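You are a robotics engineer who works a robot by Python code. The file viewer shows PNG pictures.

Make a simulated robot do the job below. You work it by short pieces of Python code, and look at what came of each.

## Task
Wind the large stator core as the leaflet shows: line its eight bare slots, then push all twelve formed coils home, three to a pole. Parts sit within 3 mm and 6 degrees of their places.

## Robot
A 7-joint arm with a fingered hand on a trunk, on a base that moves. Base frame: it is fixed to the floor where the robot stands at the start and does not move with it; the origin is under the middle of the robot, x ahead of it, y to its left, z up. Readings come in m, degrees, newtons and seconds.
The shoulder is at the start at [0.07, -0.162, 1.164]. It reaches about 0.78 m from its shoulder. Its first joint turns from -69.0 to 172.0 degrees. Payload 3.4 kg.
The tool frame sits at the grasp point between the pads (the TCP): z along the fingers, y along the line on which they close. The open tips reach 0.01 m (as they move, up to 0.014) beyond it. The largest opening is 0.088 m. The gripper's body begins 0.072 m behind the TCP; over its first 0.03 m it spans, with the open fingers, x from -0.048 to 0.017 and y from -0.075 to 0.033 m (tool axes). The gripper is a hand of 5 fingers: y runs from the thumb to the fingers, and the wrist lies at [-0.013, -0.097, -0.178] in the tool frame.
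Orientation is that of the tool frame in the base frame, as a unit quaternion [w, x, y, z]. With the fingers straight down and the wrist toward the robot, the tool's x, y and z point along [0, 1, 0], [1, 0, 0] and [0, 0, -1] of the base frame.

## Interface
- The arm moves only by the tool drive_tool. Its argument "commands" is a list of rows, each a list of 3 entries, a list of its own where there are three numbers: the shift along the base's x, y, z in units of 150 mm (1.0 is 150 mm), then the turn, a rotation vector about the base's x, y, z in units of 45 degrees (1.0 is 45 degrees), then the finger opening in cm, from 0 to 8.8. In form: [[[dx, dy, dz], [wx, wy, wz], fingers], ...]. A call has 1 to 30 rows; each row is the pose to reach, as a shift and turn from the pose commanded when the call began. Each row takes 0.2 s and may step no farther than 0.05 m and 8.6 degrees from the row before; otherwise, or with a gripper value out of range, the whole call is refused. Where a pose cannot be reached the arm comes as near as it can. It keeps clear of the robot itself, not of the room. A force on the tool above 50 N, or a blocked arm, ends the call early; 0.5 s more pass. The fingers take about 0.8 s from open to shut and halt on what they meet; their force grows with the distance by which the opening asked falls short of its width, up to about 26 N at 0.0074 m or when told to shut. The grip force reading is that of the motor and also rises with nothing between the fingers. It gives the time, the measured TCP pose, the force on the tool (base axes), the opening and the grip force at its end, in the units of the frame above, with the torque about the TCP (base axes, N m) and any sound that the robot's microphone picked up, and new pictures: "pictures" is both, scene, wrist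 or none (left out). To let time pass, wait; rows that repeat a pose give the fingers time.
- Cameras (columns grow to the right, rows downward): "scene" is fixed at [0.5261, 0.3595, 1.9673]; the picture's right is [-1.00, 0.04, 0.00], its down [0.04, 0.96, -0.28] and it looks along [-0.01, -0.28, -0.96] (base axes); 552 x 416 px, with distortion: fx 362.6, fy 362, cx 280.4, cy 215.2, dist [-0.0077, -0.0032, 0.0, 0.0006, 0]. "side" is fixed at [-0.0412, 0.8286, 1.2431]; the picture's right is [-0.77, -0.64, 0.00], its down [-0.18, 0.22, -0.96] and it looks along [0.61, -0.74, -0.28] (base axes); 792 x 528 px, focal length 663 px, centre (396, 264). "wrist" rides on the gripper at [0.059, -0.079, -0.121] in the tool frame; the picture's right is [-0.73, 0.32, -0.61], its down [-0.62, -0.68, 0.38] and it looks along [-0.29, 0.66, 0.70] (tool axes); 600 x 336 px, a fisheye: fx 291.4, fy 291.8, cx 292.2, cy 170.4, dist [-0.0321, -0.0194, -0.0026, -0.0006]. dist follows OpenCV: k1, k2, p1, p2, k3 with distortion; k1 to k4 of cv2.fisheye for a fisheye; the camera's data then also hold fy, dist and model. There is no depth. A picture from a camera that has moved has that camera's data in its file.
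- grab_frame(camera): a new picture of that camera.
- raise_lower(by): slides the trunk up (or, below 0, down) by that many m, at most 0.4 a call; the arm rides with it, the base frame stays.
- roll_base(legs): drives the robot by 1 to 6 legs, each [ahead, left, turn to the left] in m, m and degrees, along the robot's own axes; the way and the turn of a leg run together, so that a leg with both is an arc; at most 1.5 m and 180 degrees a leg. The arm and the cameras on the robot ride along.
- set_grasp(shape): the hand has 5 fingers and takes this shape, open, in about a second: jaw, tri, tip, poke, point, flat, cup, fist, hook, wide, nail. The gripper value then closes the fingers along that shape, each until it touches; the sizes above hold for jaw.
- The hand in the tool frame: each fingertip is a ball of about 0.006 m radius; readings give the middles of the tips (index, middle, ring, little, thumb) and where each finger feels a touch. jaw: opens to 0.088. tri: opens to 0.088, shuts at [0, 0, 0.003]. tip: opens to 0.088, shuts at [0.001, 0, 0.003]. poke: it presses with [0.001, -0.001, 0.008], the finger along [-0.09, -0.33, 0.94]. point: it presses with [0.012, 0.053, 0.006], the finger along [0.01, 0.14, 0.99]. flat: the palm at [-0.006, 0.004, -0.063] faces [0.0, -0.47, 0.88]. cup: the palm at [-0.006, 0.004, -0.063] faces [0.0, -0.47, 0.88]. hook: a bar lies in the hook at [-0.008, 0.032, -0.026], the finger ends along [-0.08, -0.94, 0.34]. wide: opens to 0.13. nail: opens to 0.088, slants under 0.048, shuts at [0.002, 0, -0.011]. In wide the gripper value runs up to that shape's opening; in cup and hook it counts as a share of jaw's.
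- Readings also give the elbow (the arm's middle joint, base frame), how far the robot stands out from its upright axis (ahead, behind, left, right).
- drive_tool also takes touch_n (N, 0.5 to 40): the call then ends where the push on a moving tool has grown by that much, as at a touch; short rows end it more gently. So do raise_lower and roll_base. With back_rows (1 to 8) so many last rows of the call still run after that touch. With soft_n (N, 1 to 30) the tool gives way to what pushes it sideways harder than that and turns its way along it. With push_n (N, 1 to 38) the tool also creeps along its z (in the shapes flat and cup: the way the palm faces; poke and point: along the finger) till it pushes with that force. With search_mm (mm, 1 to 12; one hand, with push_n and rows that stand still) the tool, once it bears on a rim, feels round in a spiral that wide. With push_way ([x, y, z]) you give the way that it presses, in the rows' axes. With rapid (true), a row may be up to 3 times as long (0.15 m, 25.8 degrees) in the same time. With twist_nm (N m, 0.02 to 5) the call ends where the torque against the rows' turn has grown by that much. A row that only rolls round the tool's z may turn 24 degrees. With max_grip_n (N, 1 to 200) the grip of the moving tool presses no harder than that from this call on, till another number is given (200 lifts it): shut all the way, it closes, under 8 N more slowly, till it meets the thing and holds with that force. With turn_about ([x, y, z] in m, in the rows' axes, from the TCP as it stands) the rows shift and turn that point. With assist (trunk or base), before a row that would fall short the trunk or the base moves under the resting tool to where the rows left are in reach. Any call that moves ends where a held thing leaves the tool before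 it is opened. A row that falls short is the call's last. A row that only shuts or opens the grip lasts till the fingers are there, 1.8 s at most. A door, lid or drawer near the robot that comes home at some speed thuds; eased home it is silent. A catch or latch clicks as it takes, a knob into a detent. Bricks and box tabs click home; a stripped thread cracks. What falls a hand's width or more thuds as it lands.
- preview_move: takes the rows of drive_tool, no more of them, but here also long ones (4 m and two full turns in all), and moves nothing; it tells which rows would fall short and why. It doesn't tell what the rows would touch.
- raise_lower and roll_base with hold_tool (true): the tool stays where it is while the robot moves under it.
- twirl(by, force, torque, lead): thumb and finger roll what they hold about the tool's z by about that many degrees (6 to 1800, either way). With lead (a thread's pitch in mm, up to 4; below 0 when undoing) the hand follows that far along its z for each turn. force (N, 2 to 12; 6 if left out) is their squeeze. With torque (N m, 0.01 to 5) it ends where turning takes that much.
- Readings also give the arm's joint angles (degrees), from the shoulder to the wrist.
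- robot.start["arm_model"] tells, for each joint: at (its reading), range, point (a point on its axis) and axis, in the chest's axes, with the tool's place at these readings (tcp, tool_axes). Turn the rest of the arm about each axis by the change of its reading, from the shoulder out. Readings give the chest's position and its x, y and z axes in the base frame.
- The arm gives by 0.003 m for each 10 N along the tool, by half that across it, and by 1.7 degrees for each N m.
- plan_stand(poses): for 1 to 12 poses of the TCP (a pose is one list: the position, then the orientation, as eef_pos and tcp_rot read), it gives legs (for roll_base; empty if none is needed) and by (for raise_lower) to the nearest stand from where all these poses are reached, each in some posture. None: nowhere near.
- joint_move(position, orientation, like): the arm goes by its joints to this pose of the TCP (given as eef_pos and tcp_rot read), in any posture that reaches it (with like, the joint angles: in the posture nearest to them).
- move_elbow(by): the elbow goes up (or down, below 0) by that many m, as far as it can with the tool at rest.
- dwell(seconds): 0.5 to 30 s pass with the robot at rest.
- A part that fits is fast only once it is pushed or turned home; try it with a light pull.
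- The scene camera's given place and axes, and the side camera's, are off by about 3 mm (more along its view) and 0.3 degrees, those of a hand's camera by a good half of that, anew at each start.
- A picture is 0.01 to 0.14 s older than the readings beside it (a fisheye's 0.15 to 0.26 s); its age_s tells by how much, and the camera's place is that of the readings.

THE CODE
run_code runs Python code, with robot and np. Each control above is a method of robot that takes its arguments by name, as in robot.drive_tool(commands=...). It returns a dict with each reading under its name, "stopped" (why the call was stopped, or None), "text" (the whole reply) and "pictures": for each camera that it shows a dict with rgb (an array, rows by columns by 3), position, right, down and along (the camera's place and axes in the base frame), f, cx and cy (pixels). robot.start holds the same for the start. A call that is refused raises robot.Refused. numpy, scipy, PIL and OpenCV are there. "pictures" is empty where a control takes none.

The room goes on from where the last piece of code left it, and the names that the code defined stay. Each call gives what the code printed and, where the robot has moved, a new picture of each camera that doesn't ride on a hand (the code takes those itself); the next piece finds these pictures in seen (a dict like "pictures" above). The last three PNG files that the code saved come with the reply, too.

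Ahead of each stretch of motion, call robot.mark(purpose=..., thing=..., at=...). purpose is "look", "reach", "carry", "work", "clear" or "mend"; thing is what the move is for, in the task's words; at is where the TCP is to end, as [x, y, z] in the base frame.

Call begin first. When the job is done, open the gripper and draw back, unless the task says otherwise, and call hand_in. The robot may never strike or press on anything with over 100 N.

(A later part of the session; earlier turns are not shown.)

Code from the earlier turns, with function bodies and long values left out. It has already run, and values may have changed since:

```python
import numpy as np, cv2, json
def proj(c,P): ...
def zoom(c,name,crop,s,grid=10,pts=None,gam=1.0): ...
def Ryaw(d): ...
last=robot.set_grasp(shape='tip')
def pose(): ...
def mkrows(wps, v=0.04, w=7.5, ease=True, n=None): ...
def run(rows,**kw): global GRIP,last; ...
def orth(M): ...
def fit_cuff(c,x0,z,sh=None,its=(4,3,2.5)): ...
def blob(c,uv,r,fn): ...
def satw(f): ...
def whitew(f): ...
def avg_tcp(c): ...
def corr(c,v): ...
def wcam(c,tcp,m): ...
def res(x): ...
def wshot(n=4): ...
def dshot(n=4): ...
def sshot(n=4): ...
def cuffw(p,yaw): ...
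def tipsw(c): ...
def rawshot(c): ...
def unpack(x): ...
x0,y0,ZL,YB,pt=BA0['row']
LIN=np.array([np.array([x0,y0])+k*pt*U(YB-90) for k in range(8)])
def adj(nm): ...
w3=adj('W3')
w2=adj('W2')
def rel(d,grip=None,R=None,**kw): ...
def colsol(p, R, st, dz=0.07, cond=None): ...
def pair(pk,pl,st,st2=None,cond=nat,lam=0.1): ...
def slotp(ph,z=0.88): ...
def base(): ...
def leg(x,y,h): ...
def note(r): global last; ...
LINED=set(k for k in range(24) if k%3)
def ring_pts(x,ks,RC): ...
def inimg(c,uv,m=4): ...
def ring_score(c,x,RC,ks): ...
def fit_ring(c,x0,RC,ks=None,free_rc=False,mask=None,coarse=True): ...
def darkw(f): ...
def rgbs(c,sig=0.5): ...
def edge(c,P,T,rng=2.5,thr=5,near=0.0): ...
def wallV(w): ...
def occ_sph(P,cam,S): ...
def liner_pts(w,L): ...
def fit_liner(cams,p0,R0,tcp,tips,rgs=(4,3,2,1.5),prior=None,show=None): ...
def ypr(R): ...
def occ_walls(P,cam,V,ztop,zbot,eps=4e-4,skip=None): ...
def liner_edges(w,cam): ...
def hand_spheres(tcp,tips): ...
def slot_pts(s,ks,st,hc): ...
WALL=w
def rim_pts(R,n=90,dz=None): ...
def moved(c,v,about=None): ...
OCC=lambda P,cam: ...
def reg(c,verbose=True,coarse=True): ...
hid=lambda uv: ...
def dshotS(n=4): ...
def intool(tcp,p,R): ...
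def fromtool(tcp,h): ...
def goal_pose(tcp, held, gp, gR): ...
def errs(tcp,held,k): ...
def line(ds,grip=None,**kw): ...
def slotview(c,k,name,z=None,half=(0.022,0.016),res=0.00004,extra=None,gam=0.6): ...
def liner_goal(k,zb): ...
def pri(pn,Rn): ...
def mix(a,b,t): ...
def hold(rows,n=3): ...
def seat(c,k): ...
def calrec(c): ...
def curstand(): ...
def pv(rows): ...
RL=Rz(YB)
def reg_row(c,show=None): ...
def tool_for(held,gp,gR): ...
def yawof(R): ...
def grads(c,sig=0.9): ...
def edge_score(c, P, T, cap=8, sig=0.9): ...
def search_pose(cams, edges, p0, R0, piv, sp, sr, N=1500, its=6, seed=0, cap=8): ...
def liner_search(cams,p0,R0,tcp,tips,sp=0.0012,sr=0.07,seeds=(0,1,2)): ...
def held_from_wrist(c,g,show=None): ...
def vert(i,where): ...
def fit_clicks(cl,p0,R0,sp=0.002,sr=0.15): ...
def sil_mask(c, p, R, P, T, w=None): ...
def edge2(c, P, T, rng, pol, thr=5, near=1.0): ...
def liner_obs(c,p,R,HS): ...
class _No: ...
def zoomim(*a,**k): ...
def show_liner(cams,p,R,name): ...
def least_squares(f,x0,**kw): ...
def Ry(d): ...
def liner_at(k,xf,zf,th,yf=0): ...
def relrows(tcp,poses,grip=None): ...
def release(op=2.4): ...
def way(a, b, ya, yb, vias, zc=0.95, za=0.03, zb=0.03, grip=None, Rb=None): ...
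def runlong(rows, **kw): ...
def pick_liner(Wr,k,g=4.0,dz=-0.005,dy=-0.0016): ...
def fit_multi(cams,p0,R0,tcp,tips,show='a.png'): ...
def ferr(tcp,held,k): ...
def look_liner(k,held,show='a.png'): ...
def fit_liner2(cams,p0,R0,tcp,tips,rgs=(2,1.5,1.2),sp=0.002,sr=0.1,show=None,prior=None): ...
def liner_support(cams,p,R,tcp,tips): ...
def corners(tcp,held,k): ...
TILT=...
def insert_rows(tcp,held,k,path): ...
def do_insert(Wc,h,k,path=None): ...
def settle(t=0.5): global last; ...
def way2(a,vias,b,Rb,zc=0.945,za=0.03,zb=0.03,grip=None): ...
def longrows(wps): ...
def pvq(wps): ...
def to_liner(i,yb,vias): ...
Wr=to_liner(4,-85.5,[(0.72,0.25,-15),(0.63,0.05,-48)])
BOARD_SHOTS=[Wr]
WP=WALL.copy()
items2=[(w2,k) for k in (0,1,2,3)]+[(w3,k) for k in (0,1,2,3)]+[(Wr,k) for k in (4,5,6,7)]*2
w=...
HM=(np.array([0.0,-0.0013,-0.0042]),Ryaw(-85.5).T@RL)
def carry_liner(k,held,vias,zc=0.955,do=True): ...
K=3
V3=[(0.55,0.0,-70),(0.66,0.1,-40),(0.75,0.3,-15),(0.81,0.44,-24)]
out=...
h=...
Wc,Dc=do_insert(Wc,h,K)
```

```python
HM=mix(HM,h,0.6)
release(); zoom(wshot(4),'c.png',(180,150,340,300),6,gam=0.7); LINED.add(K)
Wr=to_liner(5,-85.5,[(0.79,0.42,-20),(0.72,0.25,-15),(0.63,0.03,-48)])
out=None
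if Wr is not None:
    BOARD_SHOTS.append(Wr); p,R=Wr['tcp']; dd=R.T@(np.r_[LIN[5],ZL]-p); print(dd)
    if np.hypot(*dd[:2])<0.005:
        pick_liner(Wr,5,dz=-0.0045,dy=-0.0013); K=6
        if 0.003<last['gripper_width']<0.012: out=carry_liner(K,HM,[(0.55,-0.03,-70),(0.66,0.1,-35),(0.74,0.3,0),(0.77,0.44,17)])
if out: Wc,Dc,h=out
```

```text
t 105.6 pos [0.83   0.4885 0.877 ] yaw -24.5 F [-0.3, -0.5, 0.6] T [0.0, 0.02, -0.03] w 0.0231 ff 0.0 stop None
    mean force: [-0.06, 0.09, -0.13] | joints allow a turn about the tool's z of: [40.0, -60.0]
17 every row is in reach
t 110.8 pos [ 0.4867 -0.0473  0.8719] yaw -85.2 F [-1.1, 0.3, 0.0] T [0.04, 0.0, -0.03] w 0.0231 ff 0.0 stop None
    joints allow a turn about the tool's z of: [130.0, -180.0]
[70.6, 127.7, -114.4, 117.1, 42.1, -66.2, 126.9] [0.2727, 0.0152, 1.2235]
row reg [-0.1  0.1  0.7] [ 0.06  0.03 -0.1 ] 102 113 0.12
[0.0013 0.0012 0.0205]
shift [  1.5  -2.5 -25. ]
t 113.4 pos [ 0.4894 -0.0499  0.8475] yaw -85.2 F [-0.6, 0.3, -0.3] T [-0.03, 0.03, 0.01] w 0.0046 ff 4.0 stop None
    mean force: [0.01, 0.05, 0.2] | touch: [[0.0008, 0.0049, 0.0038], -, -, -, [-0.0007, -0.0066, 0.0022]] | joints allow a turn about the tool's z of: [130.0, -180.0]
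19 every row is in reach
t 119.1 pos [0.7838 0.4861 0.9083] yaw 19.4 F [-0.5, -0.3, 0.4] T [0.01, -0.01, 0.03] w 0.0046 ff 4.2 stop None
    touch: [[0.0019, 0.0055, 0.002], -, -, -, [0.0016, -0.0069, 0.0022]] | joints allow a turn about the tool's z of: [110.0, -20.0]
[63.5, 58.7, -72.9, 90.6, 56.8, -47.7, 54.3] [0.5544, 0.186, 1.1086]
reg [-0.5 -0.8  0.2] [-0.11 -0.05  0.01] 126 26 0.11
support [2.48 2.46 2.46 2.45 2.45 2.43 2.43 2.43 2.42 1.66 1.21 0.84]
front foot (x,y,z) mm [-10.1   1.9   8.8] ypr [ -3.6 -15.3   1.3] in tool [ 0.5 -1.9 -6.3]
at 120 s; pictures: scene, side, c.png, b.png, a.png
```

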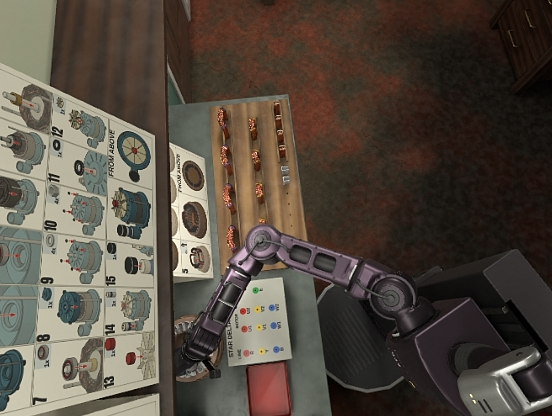

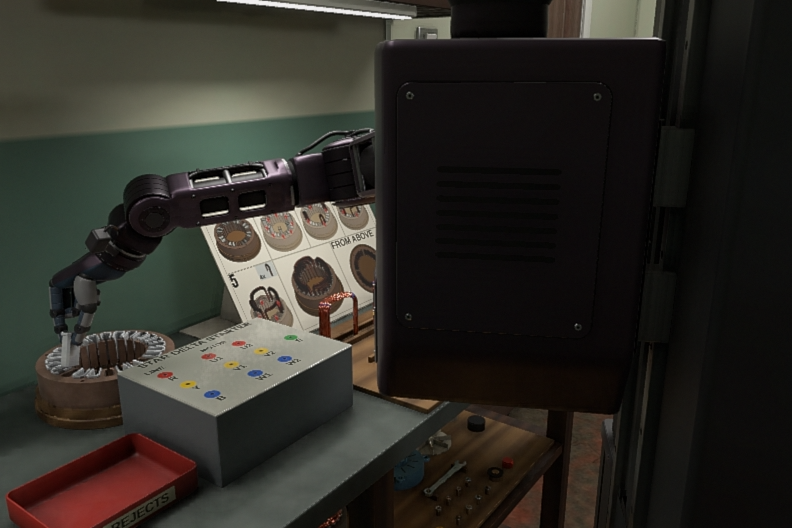

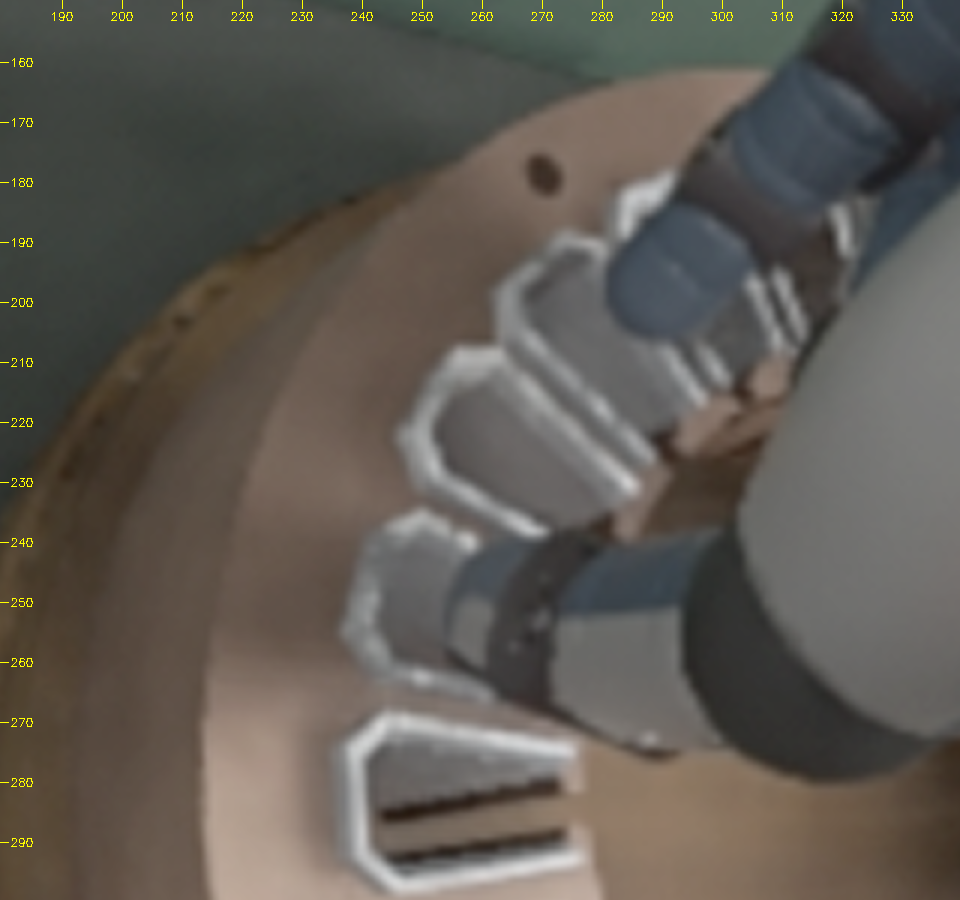

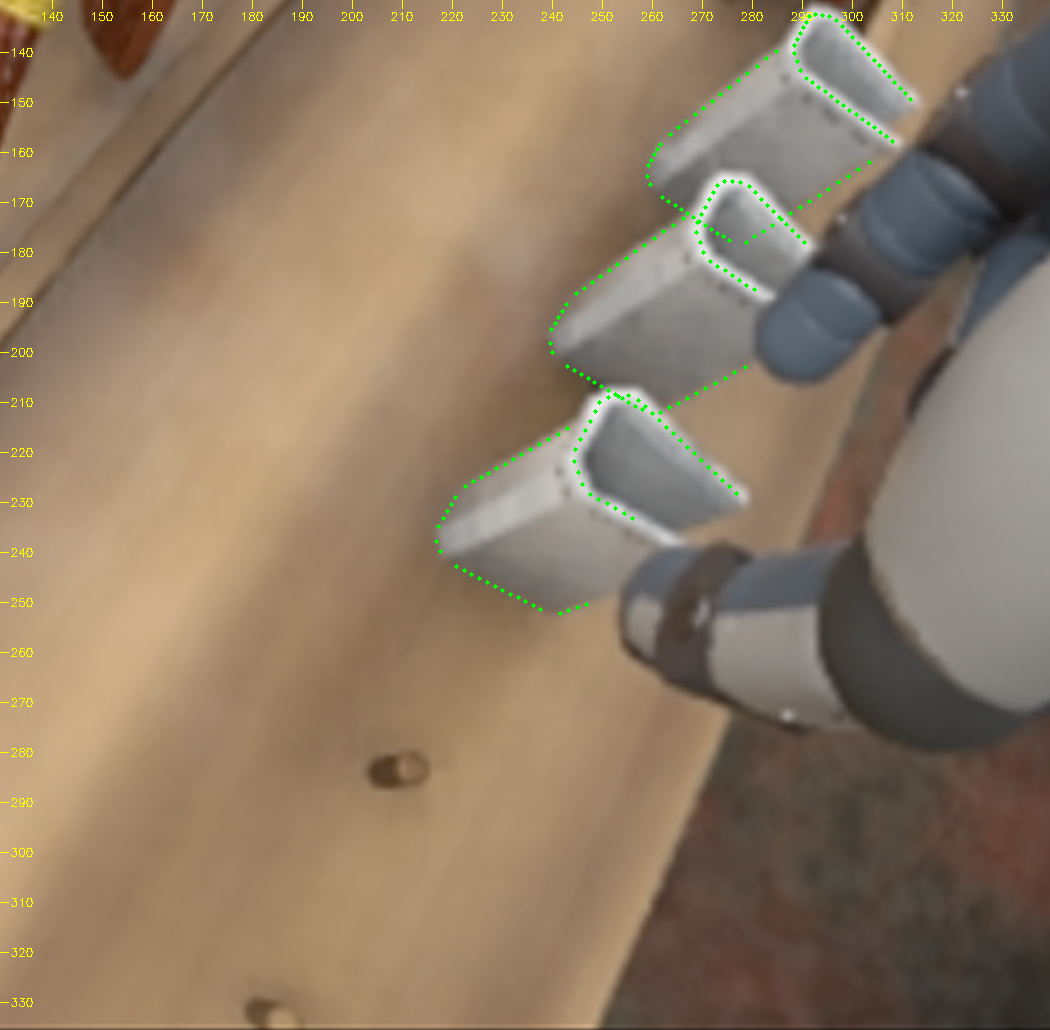

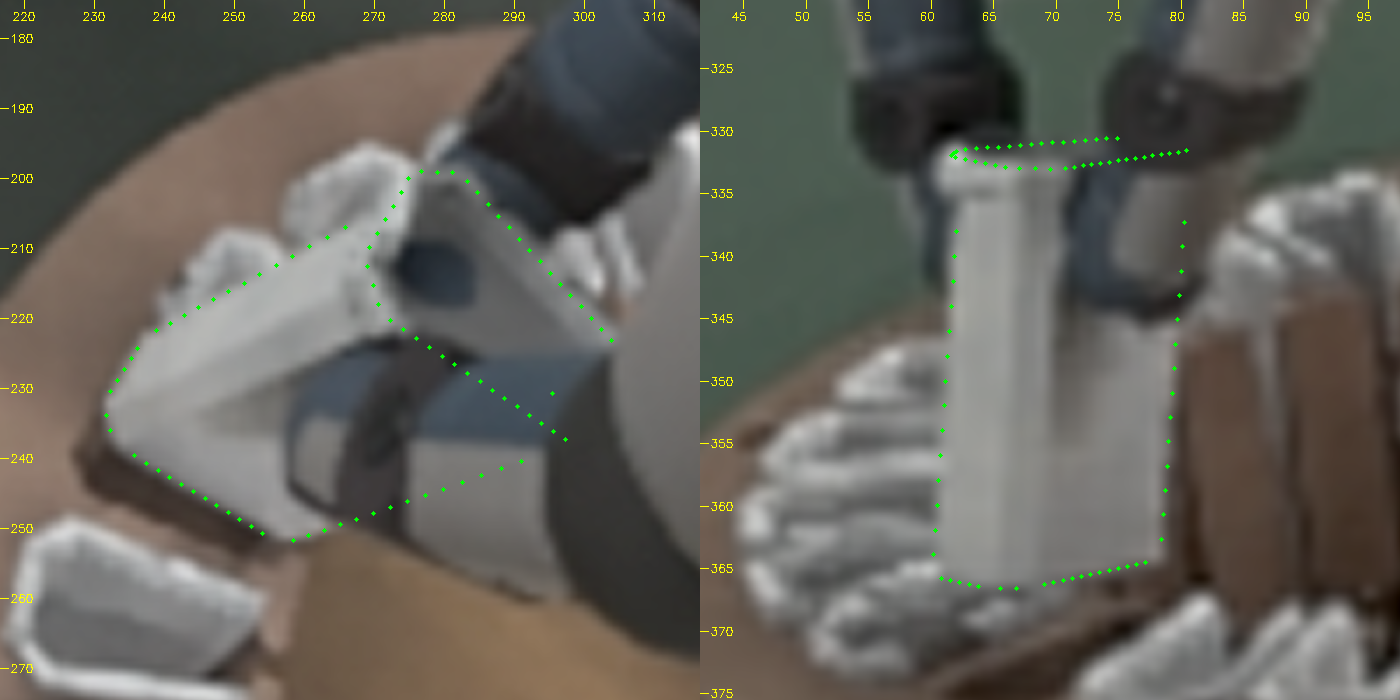

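```python
Wc,Dc=do_insert(Wc,h,K)
```

```text
15 every row is in reach
t 123.2 pos [0.7816 0.4936 0.8761] yaw 22.9 F [-1.9, 0.2, 0.9] T [-0.01, -0.01, -0.02] w 0.0039 ff 4.3 stop None
    touch: [[0.0016, 0.0045, 0.0029], -, -, -, [0.0018, -0.0075, 0.0032]] | joints allow a turn about the tool's z of: [100.0, -90.0]
reg [-0.1  0.4  1.5] [-0.05 -0.14  0.01] 116 20 0.12
front foot (x,y,z) mm [-10.7  -0.3 -20.1] ypr [-0.2 -0.1 -0.1] in tool [ 0.5 -1.9 -6.3]
at 123 s; pictures: scene, side, a.png
```

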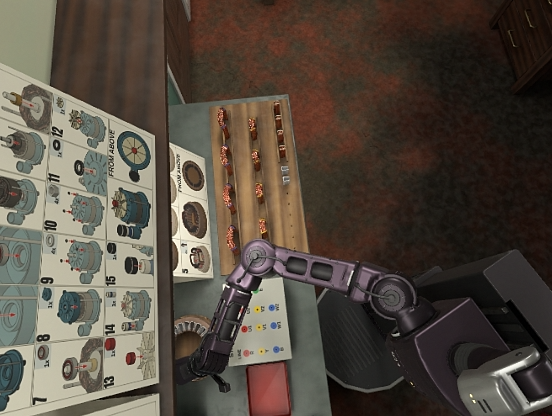

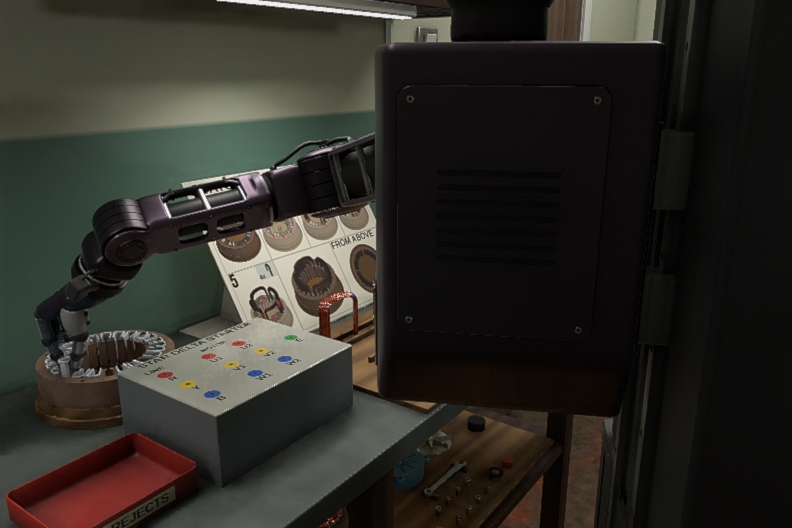

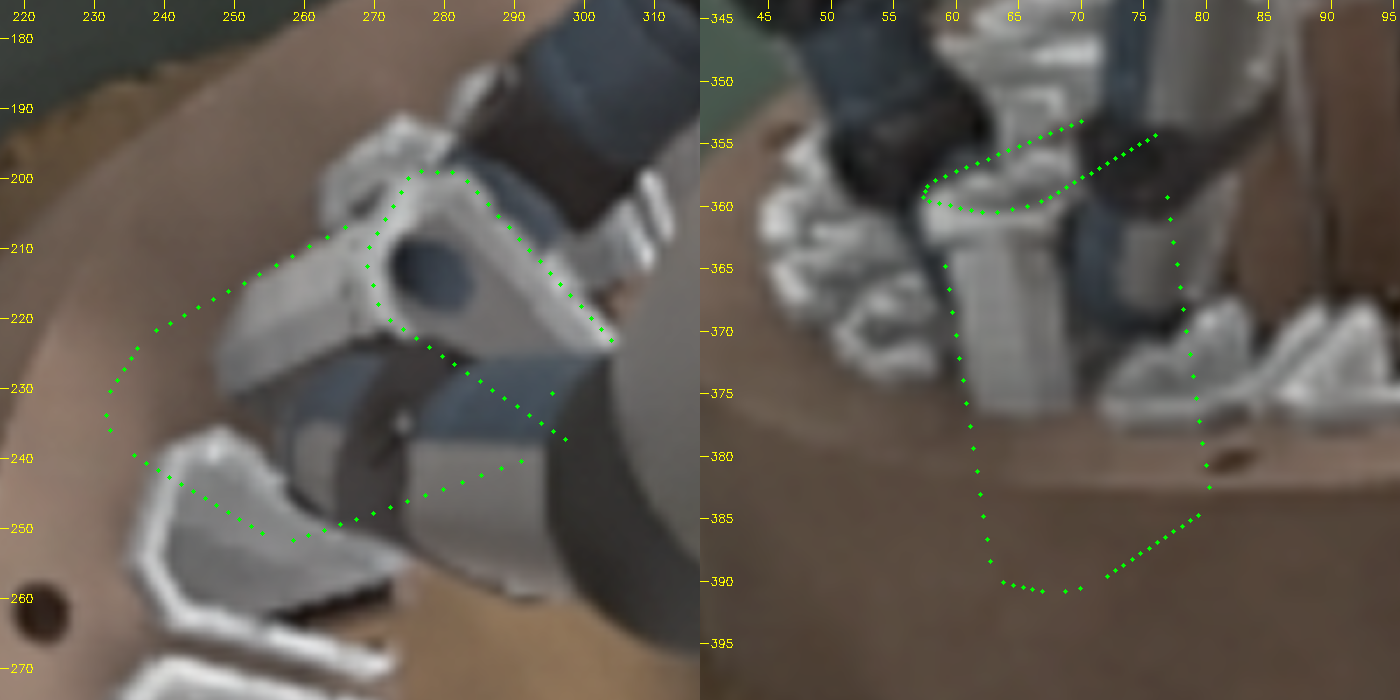

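```python
release(); zoom(wshot(4),'c.png',(180,150,340,300),6,gam=0.7); LINED.add(K)
Wr=to_liner(6,-85.5,[(0.76,0.42,15),(0.71,0.24,-10),(0.62,0.01,-50)])
out=None
if Wr is not None:
    BOARD_SHOTS.append(Wr); p,R=Wr['tcp']; dd=R.T@(np.r_[LIN[6],ZL]-p); print(dd)
    if np.hypot(*dd[:2])<0.005:
        pick_liner(Wr,6,g=3.5,dz=-0.004,dy=-0.0013); K=9
        if 0.003<last['gripper_width']<0.012: out=carry_liner(K,HM,[(0.55,-0.05,-65),(0.66,0.1,-25),(0.72,0.3,30),(0.74,0.42,60)])
if out: Wc,Dc,h=out
```

```text
t 124.5 pos [0.7819 0.4938 0.8758] yaw 22.9 F [0.6, 0.0, 0.0] T [-0.02, 0.04, 0.01] w 0.0243 ff 0.0 stop None
    mean force: [-0.13, -0.01, 0.34] | joints allow a turn about the tool's z of: [100.0, -90.0]
17 every row is in reach
t 129.5 pos [ 0.4924 -0.0853  0.8741] yaw -85.4 F [0.8, 0.8, 0.0] T [-0.02, 0.0, 0.03] w 0.0242 ff 0.0 stop None
    joints allow a turn about the tool's z of: [100.0, -150.0]
[67.6, 126.3, -113.8, 108.0, 46.2, -58.4, 121.9] [0.2825, 0.0143, 1.2357]
row reg [ 0.8 -1.   1.4] [ 0.42 -0.   -0.04] 58 74 0.19
[-0.0013  0.0012  0.0225]
shift [ -1.2  -2.4 -26.5]
t 132.4 pos [ 0.4924 -0.0887  0.8474] yaw -85.4 F [-0.2, -1.3, -0.6] T [0.04, -0.04, 0.0] w 0.0069 ff 3.3 stop None
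    mean force: [0.06, -0.13, 0.22] | touch: [[0.0013, 0.0052, 0.003], -, -, -, [0.0008, -0.007, 0.0022]] | joints allow a turn about the tool's z of: [100.0, -150.0]
23 every row is in reach
t 138.7 pos [0.7485 0.4574 0.9076] yaw 64.6 F [0.2, 1.1, 0.7] T [0.02, 0.03, 0.0] w 0.0057 ff 3.9 stop None
    touch: [[0.0017, 0.0045, 0.0023], -, -, -, [0.0014, -0.0069, 0.0027]] | joints allow a turn about the tool's z of: [140.0, -30.0]
[59.8, 59.0, -64.4, 75.9, 105.7, -55.9, -26.5] [0.5512, 0.1843, 1.1032]
reg [-1.7 -1.4 -0.9] [-0.05 -0.45 -0.09] 116 27 0.11
support [2.55 2.54 2.54 2.53 2.53 2.53 2.49 2.14 1.51 1.28 0.96 0.91]
front foot (x,y,z) mm [-6.6  5.   6.9] ypr [ -2.3 -15.2   2.2] in tool [ 1.5 -1.7 -5.5]
at 139 s; pictures: scene, side, c.png, b.png, a.png
```

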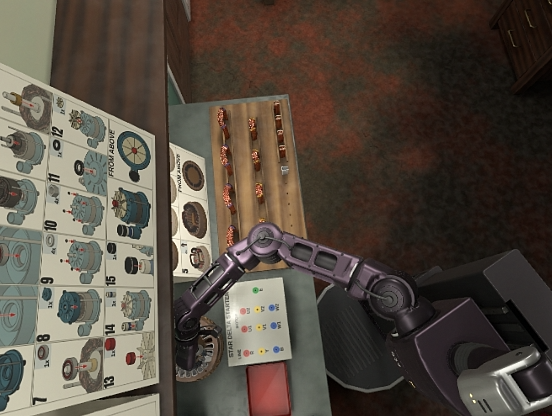

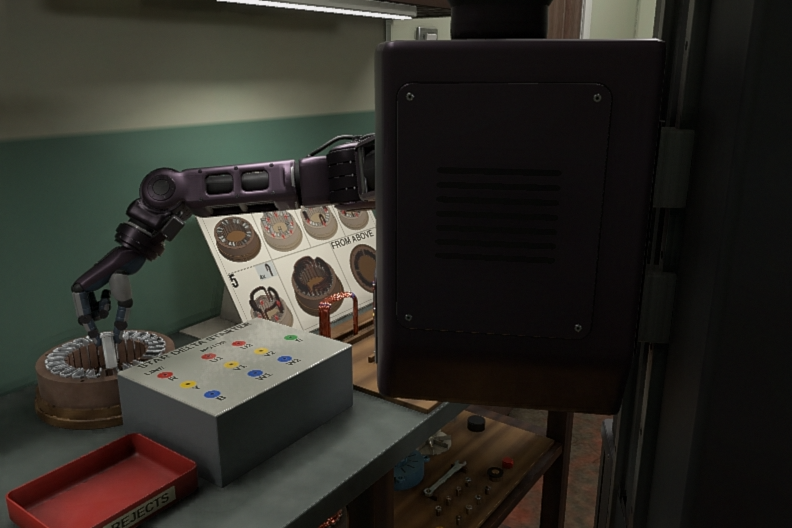

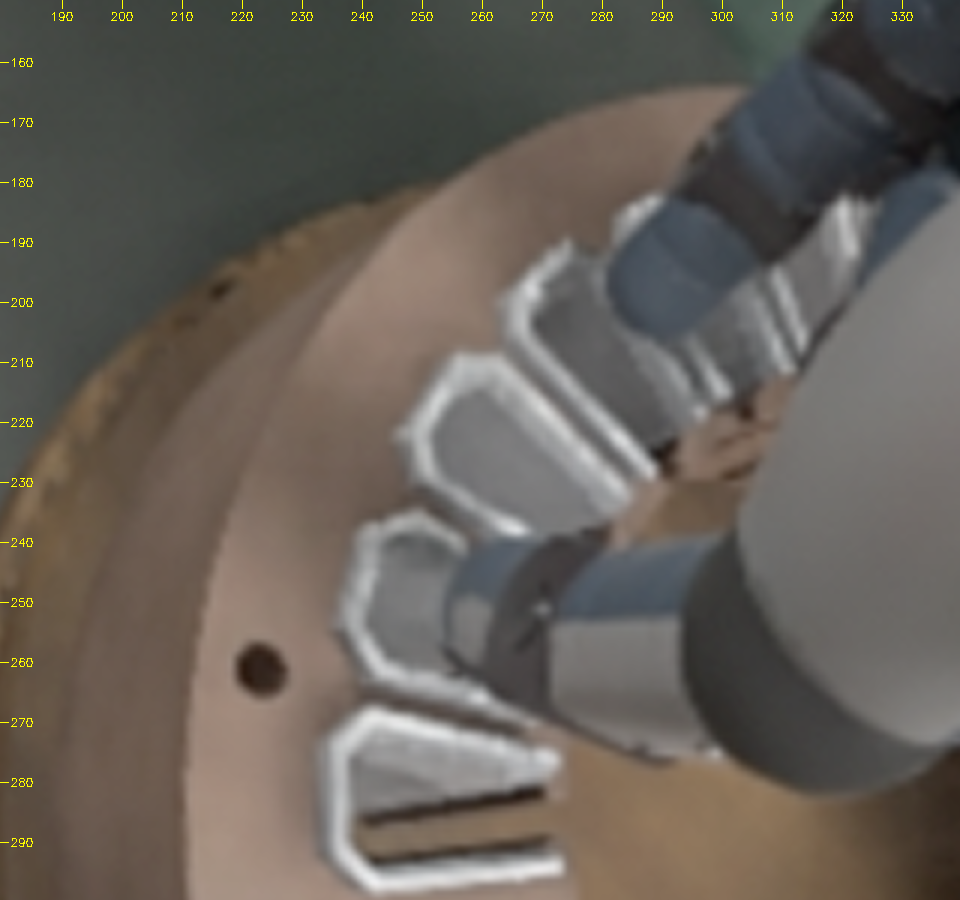

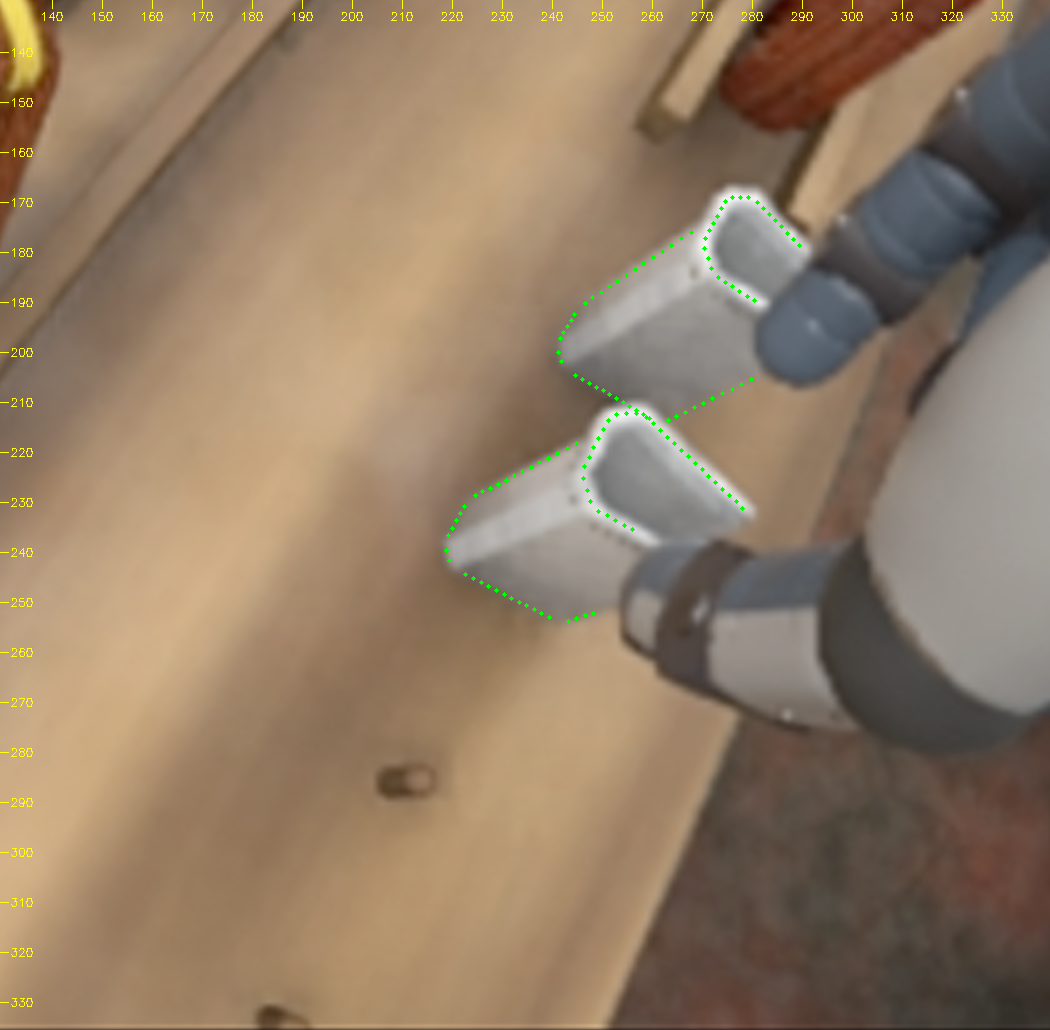

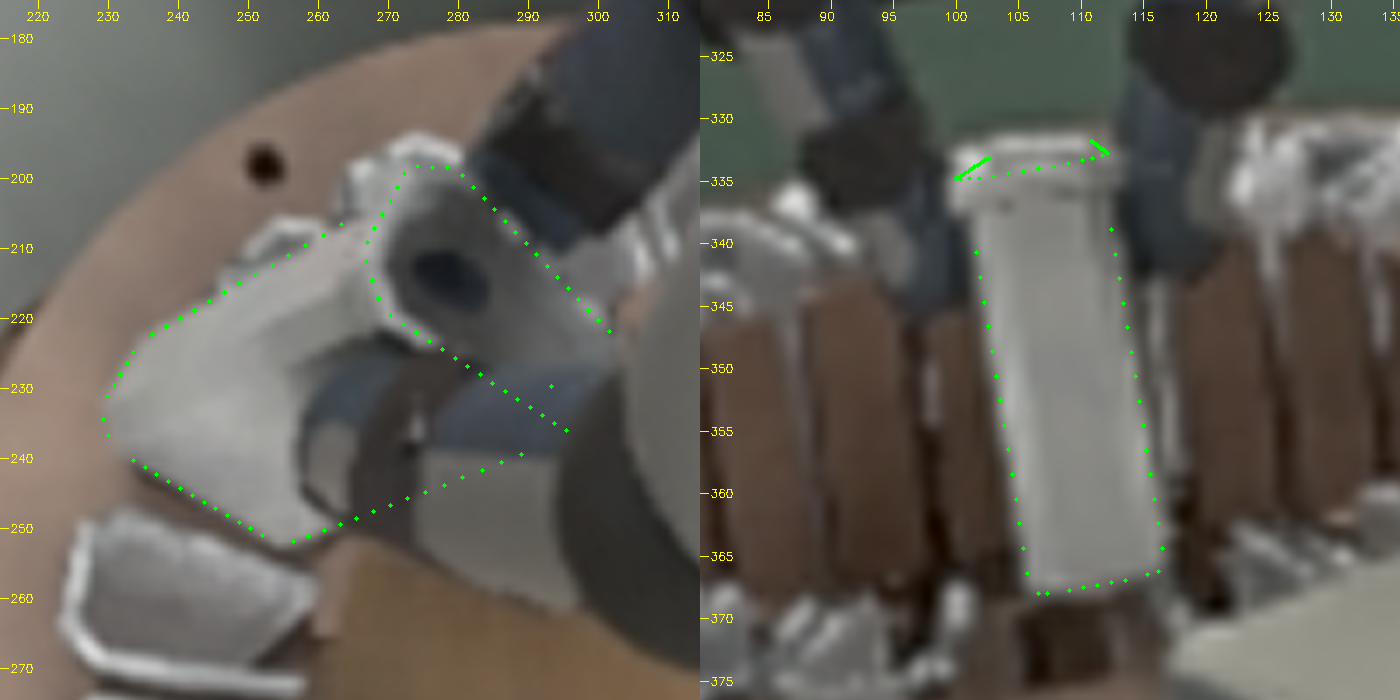

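```python
import inspect
res=do_insert(Wc,h,K,[(-8.5,7,15),(-8.5,5,15),(-8.5,2.5,15),(-8.5,1,15)]+TILT)
if res: Wc,Dc=res
```

```text
16 every row is in reach
t 142.2 pos [0.7485 0.4623 0.8991] yaw 66.8 F [0.3, -0.2, 0.0] T [-0.03, 0.01, -0.01] w 0.0058 ff 3.8 stop stopped in row 11: the force on the tool changed by as much as was asked; the commanded pose now lies on the row's line, as far along as the tool got
    touch: [[0.0012, 0.004, 0.0033], -, -, -, [0.0019, -0.0075, 0.0028]] | joints allow a turn about the tool's z of: [150.0, -50.0] | stopped in row 11: the force on the tool changed by as much as was asked; the commanded pose now lies on the row's line, as far along as the tool got
reg [-1.  -1.2 -0.6] [-0.04 -0.34 -0.05] 114 26 0.11
front foot (x,y,z) mm [-11.1  -2.1  -1.6] ypr [-0.  -6.7  0. ] in tool [ 1.5 -1.7 -5.5]
at 142 s; pictures: scene, side, a.png
```

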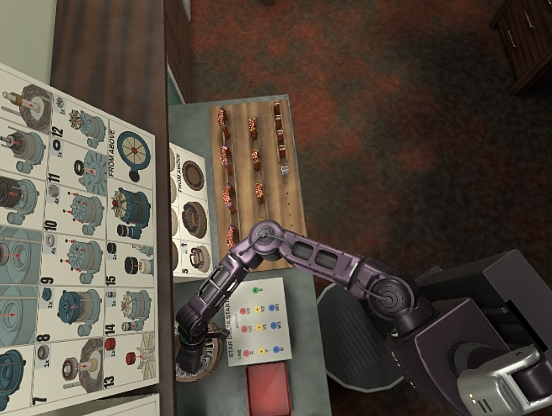

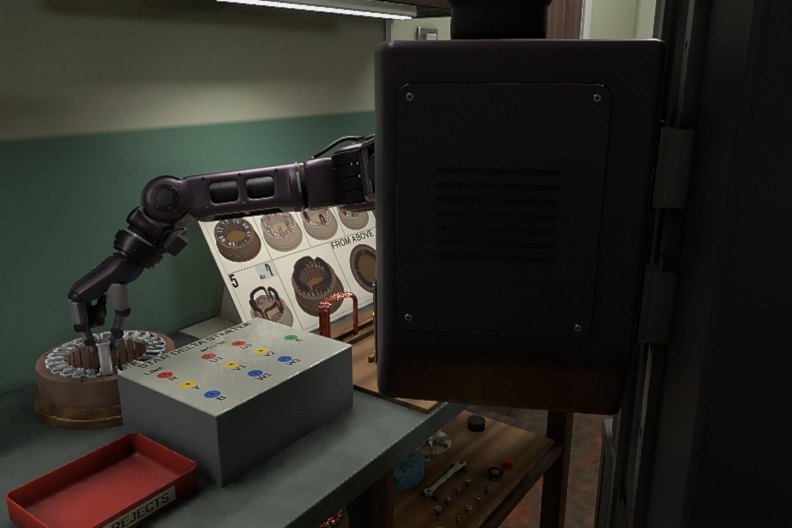

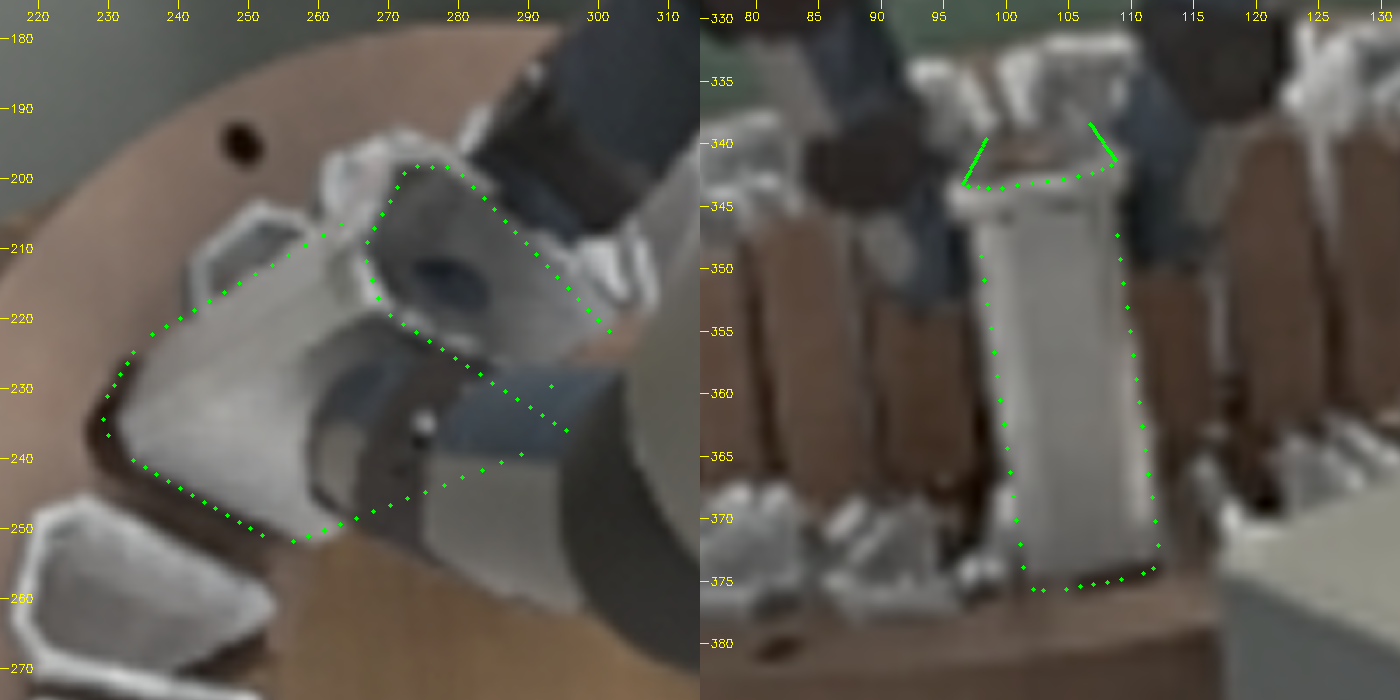

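```python
settle(0.5); print(last['mean force'])
Wc,Dc,h2=look_liner(K,h); print(corners(Wc['tcp'],h2,K) if 'corners' in globals() else '')
```

```text
[0.16, -0.14, -0.25]
reg [-1.3 -0.1 -0.7] [-0.02 -0.27 -0.03] 116 28 0.11
support [2.35 2.34 2.34 2.34 2.33 2.33 2.31 2.31 1.75 1.56 1.23 1.2 ]
front foot (x,y,z) mm [-12.9  -2.8   1.3] ypr [ 4.  -2.1 -0. ] in tool [ 3.4 -1.5 -7.1]
[[-13.2, 0.7, 1.3], [4.8, 4.6, 2.0], [7.6, 2.6, 2.1], [8.1, -5.2, 2.1], [5.7, -7.7, 2.0], [-12.7, -6.3, 1.3]]
None
at 143 s; pictures: scene, side, a.png
```

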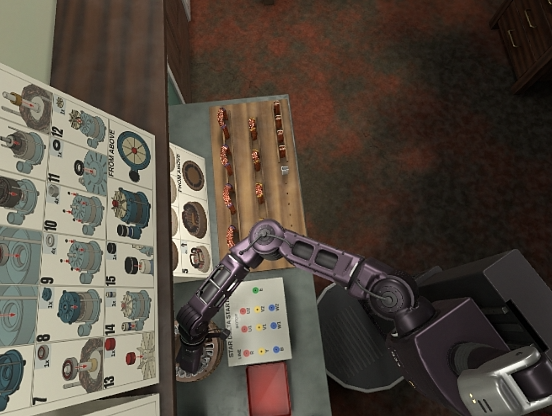

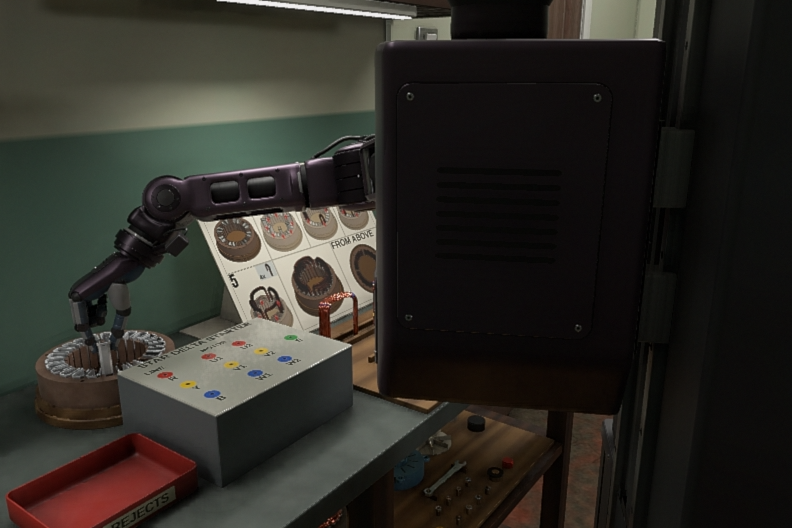

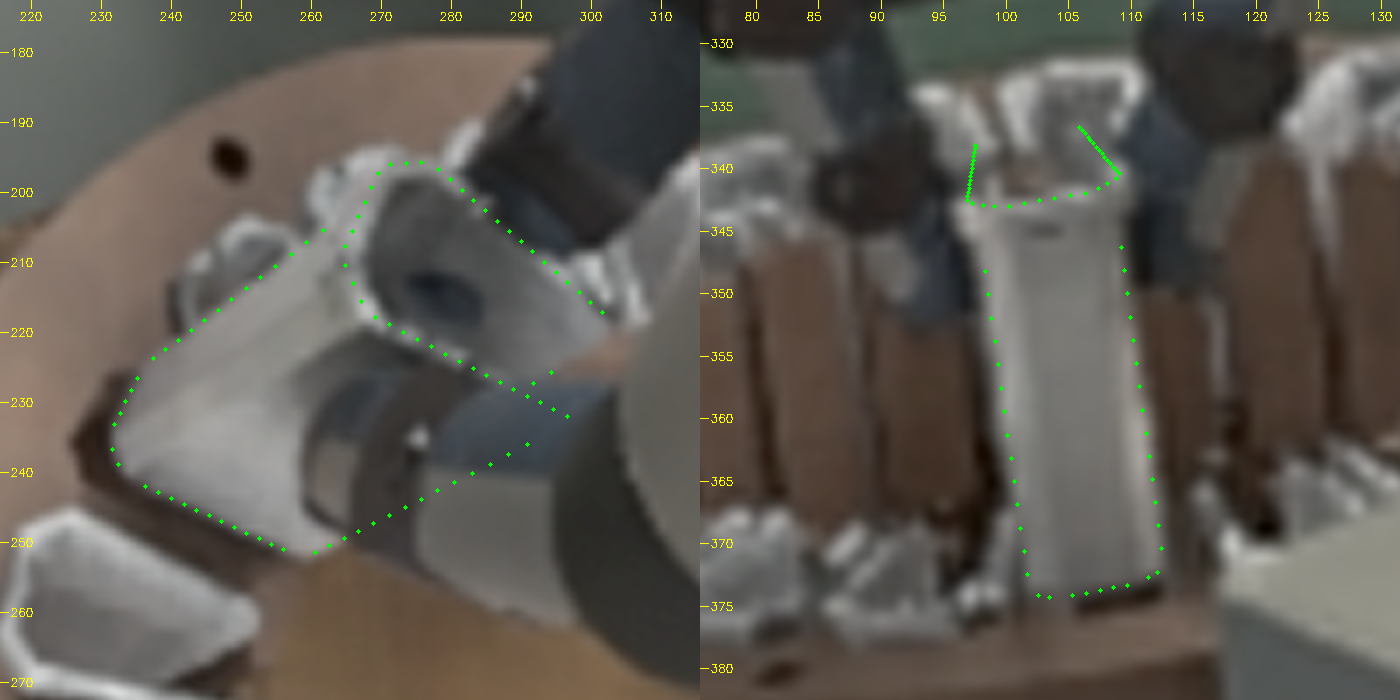

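```python
robot.mark(purpose='mend',thing='slot liner',at=[float(v) for v in tool_for(h2,*liner_at(K,-8.5,3,14))[0]])
p_,R_=Wc['tcp']
poses=[(p_+[0,0,0.003],R_)]+[tool_for(h2,*liner_at(K,*a)) for a in [(-10.5,4,6,-1),(-9,3.5,11,0),(-8.5,3,14,0)]]
rows=relrows(Wc['tcp'],poses)
if pv(rows):
    run(hold(rows,1)); settle(0.6); Wc,Dc,h=look_liner(K,h2); corners(Wc['tcp'],h,K)
```

```text
4 every row is in reach
t 144.0 pos [0.7522 0.458  0.9002] yaw 62.3 F [-0.3, 0.7, 0.9] T [-0.01, 0.04, -0.01] w 0.0058 ff 3.5 stop None
    touch: [[0.002, 0.0047, 0.0031], -, -, -, [0.0017, -0.0068, 0.0025]] | joints allow a turn about the tool's z of: [140.0, -30.0]
reg [-2.1 -0.9 -0.1] [-0.05 -0.24 -0.1 ] 104 27 0.12
support [2.28 2.28 2.28 2.28 2.28 2.27 1.99 1.99 1.97 1.88 1.5  0.96]
front foot (x,y,z) mm [-9.   0.8  2.1] ypr [ -0.8 -13.4   0.1] in tool [ 3.6 -1.5 -6.8]
[[-9.0, 4.3, 2.1], [8.8, 6.7, 6.3], [11.3, 4.4, 6.9], [11.2, -3.4, 6.9], [8.6, -5.6, 6.3], [-9.1, -2.7, 2.1]]
at 145 s; pictures: scene, side, a.png
```

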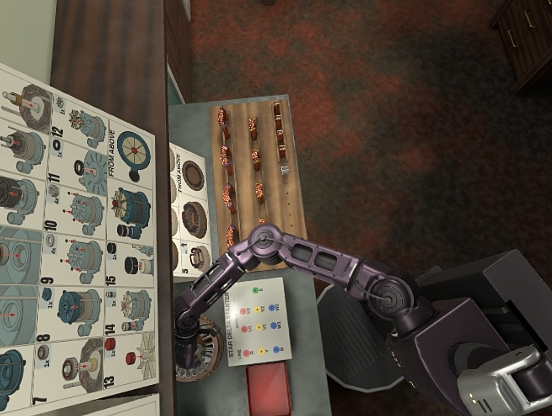

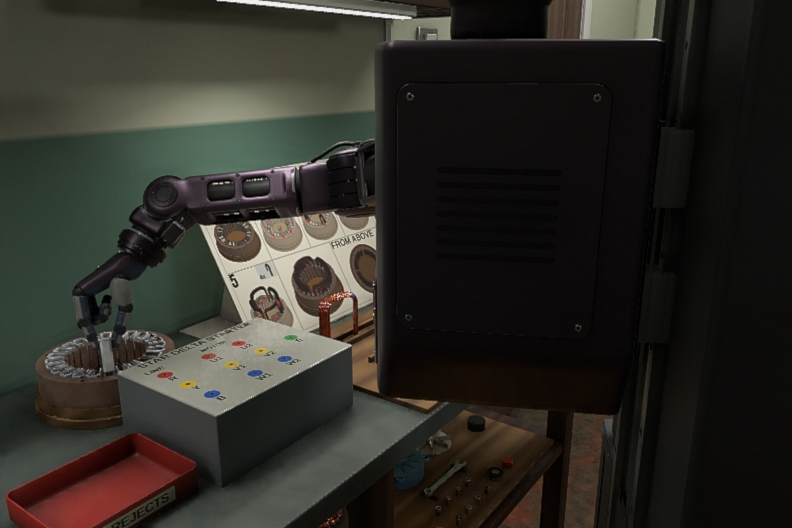

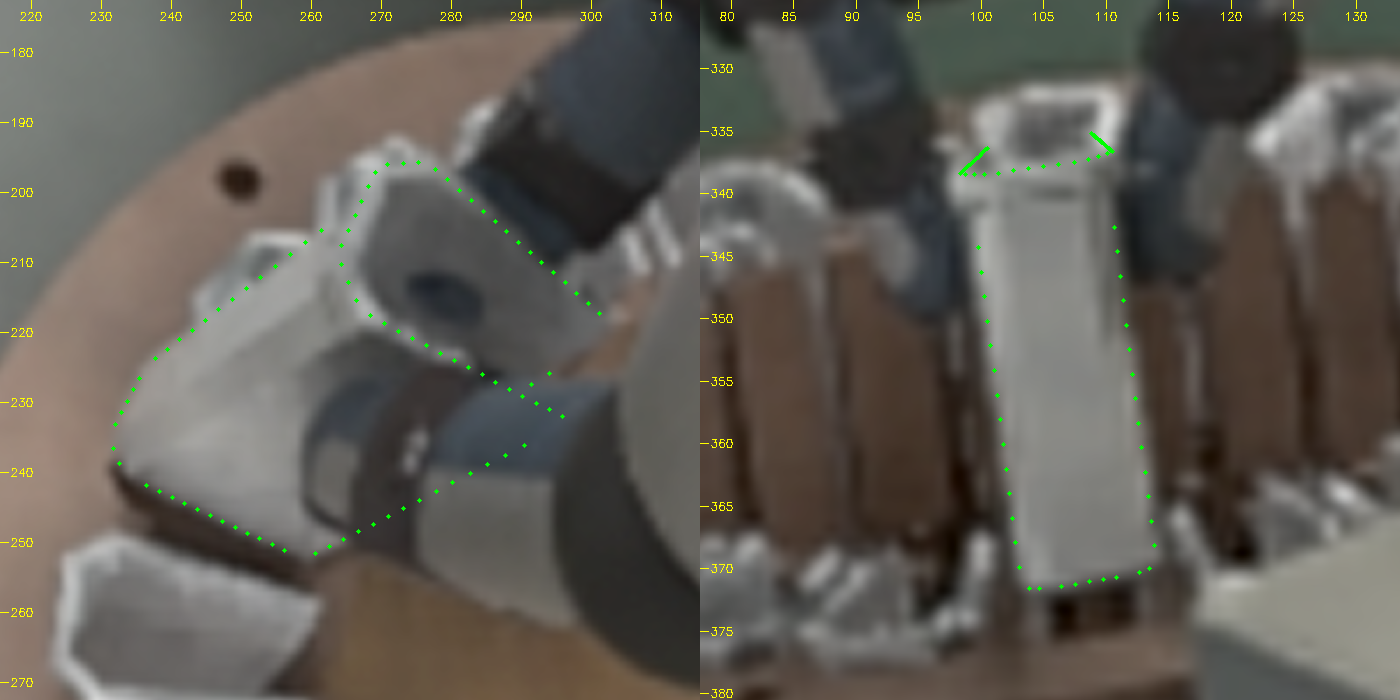

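```python
robot.mark(purpose='carry',thing='slot liner',at=[float(v) for v in tool_for(h,*liner_at(K,-11,-26,0))[0]])
res=do_insert(Wc,h,K,[(-8.7,1.2,14,0.2),(-8.7,0,14,0.2),(-9,-1.8,14,0.2)]+TILT[2:])
if res: Wc,Dc=res
```

```text
13 every row is in reach
t 147.6 pos [0.7459 0.4612 0.876 ] yaw 64.0 F [0.0, -1.5, 0.3] T [0.0, 0.0, -0.01] w 0.0058 ff 3.4 stop None
    touch: [[0.0017, 0.0049, 0.0033], -, -, -, [0.0008, -0.0075, 0.0035]] | joints allow a turn about the tool's z of: [150.0, -50.0]
reg [-1.5 -0.1  1.7] [-0.09 -0.35 -0.06] 115 27 0.1
front foot (x,y,z) mm [-10.8  -0.1 -19.7] ypr [0.2 0.1 0.2] in tool [ 3.6 -1.5 -6.8]
at 148 s; pictures: scene, side, a.png
```

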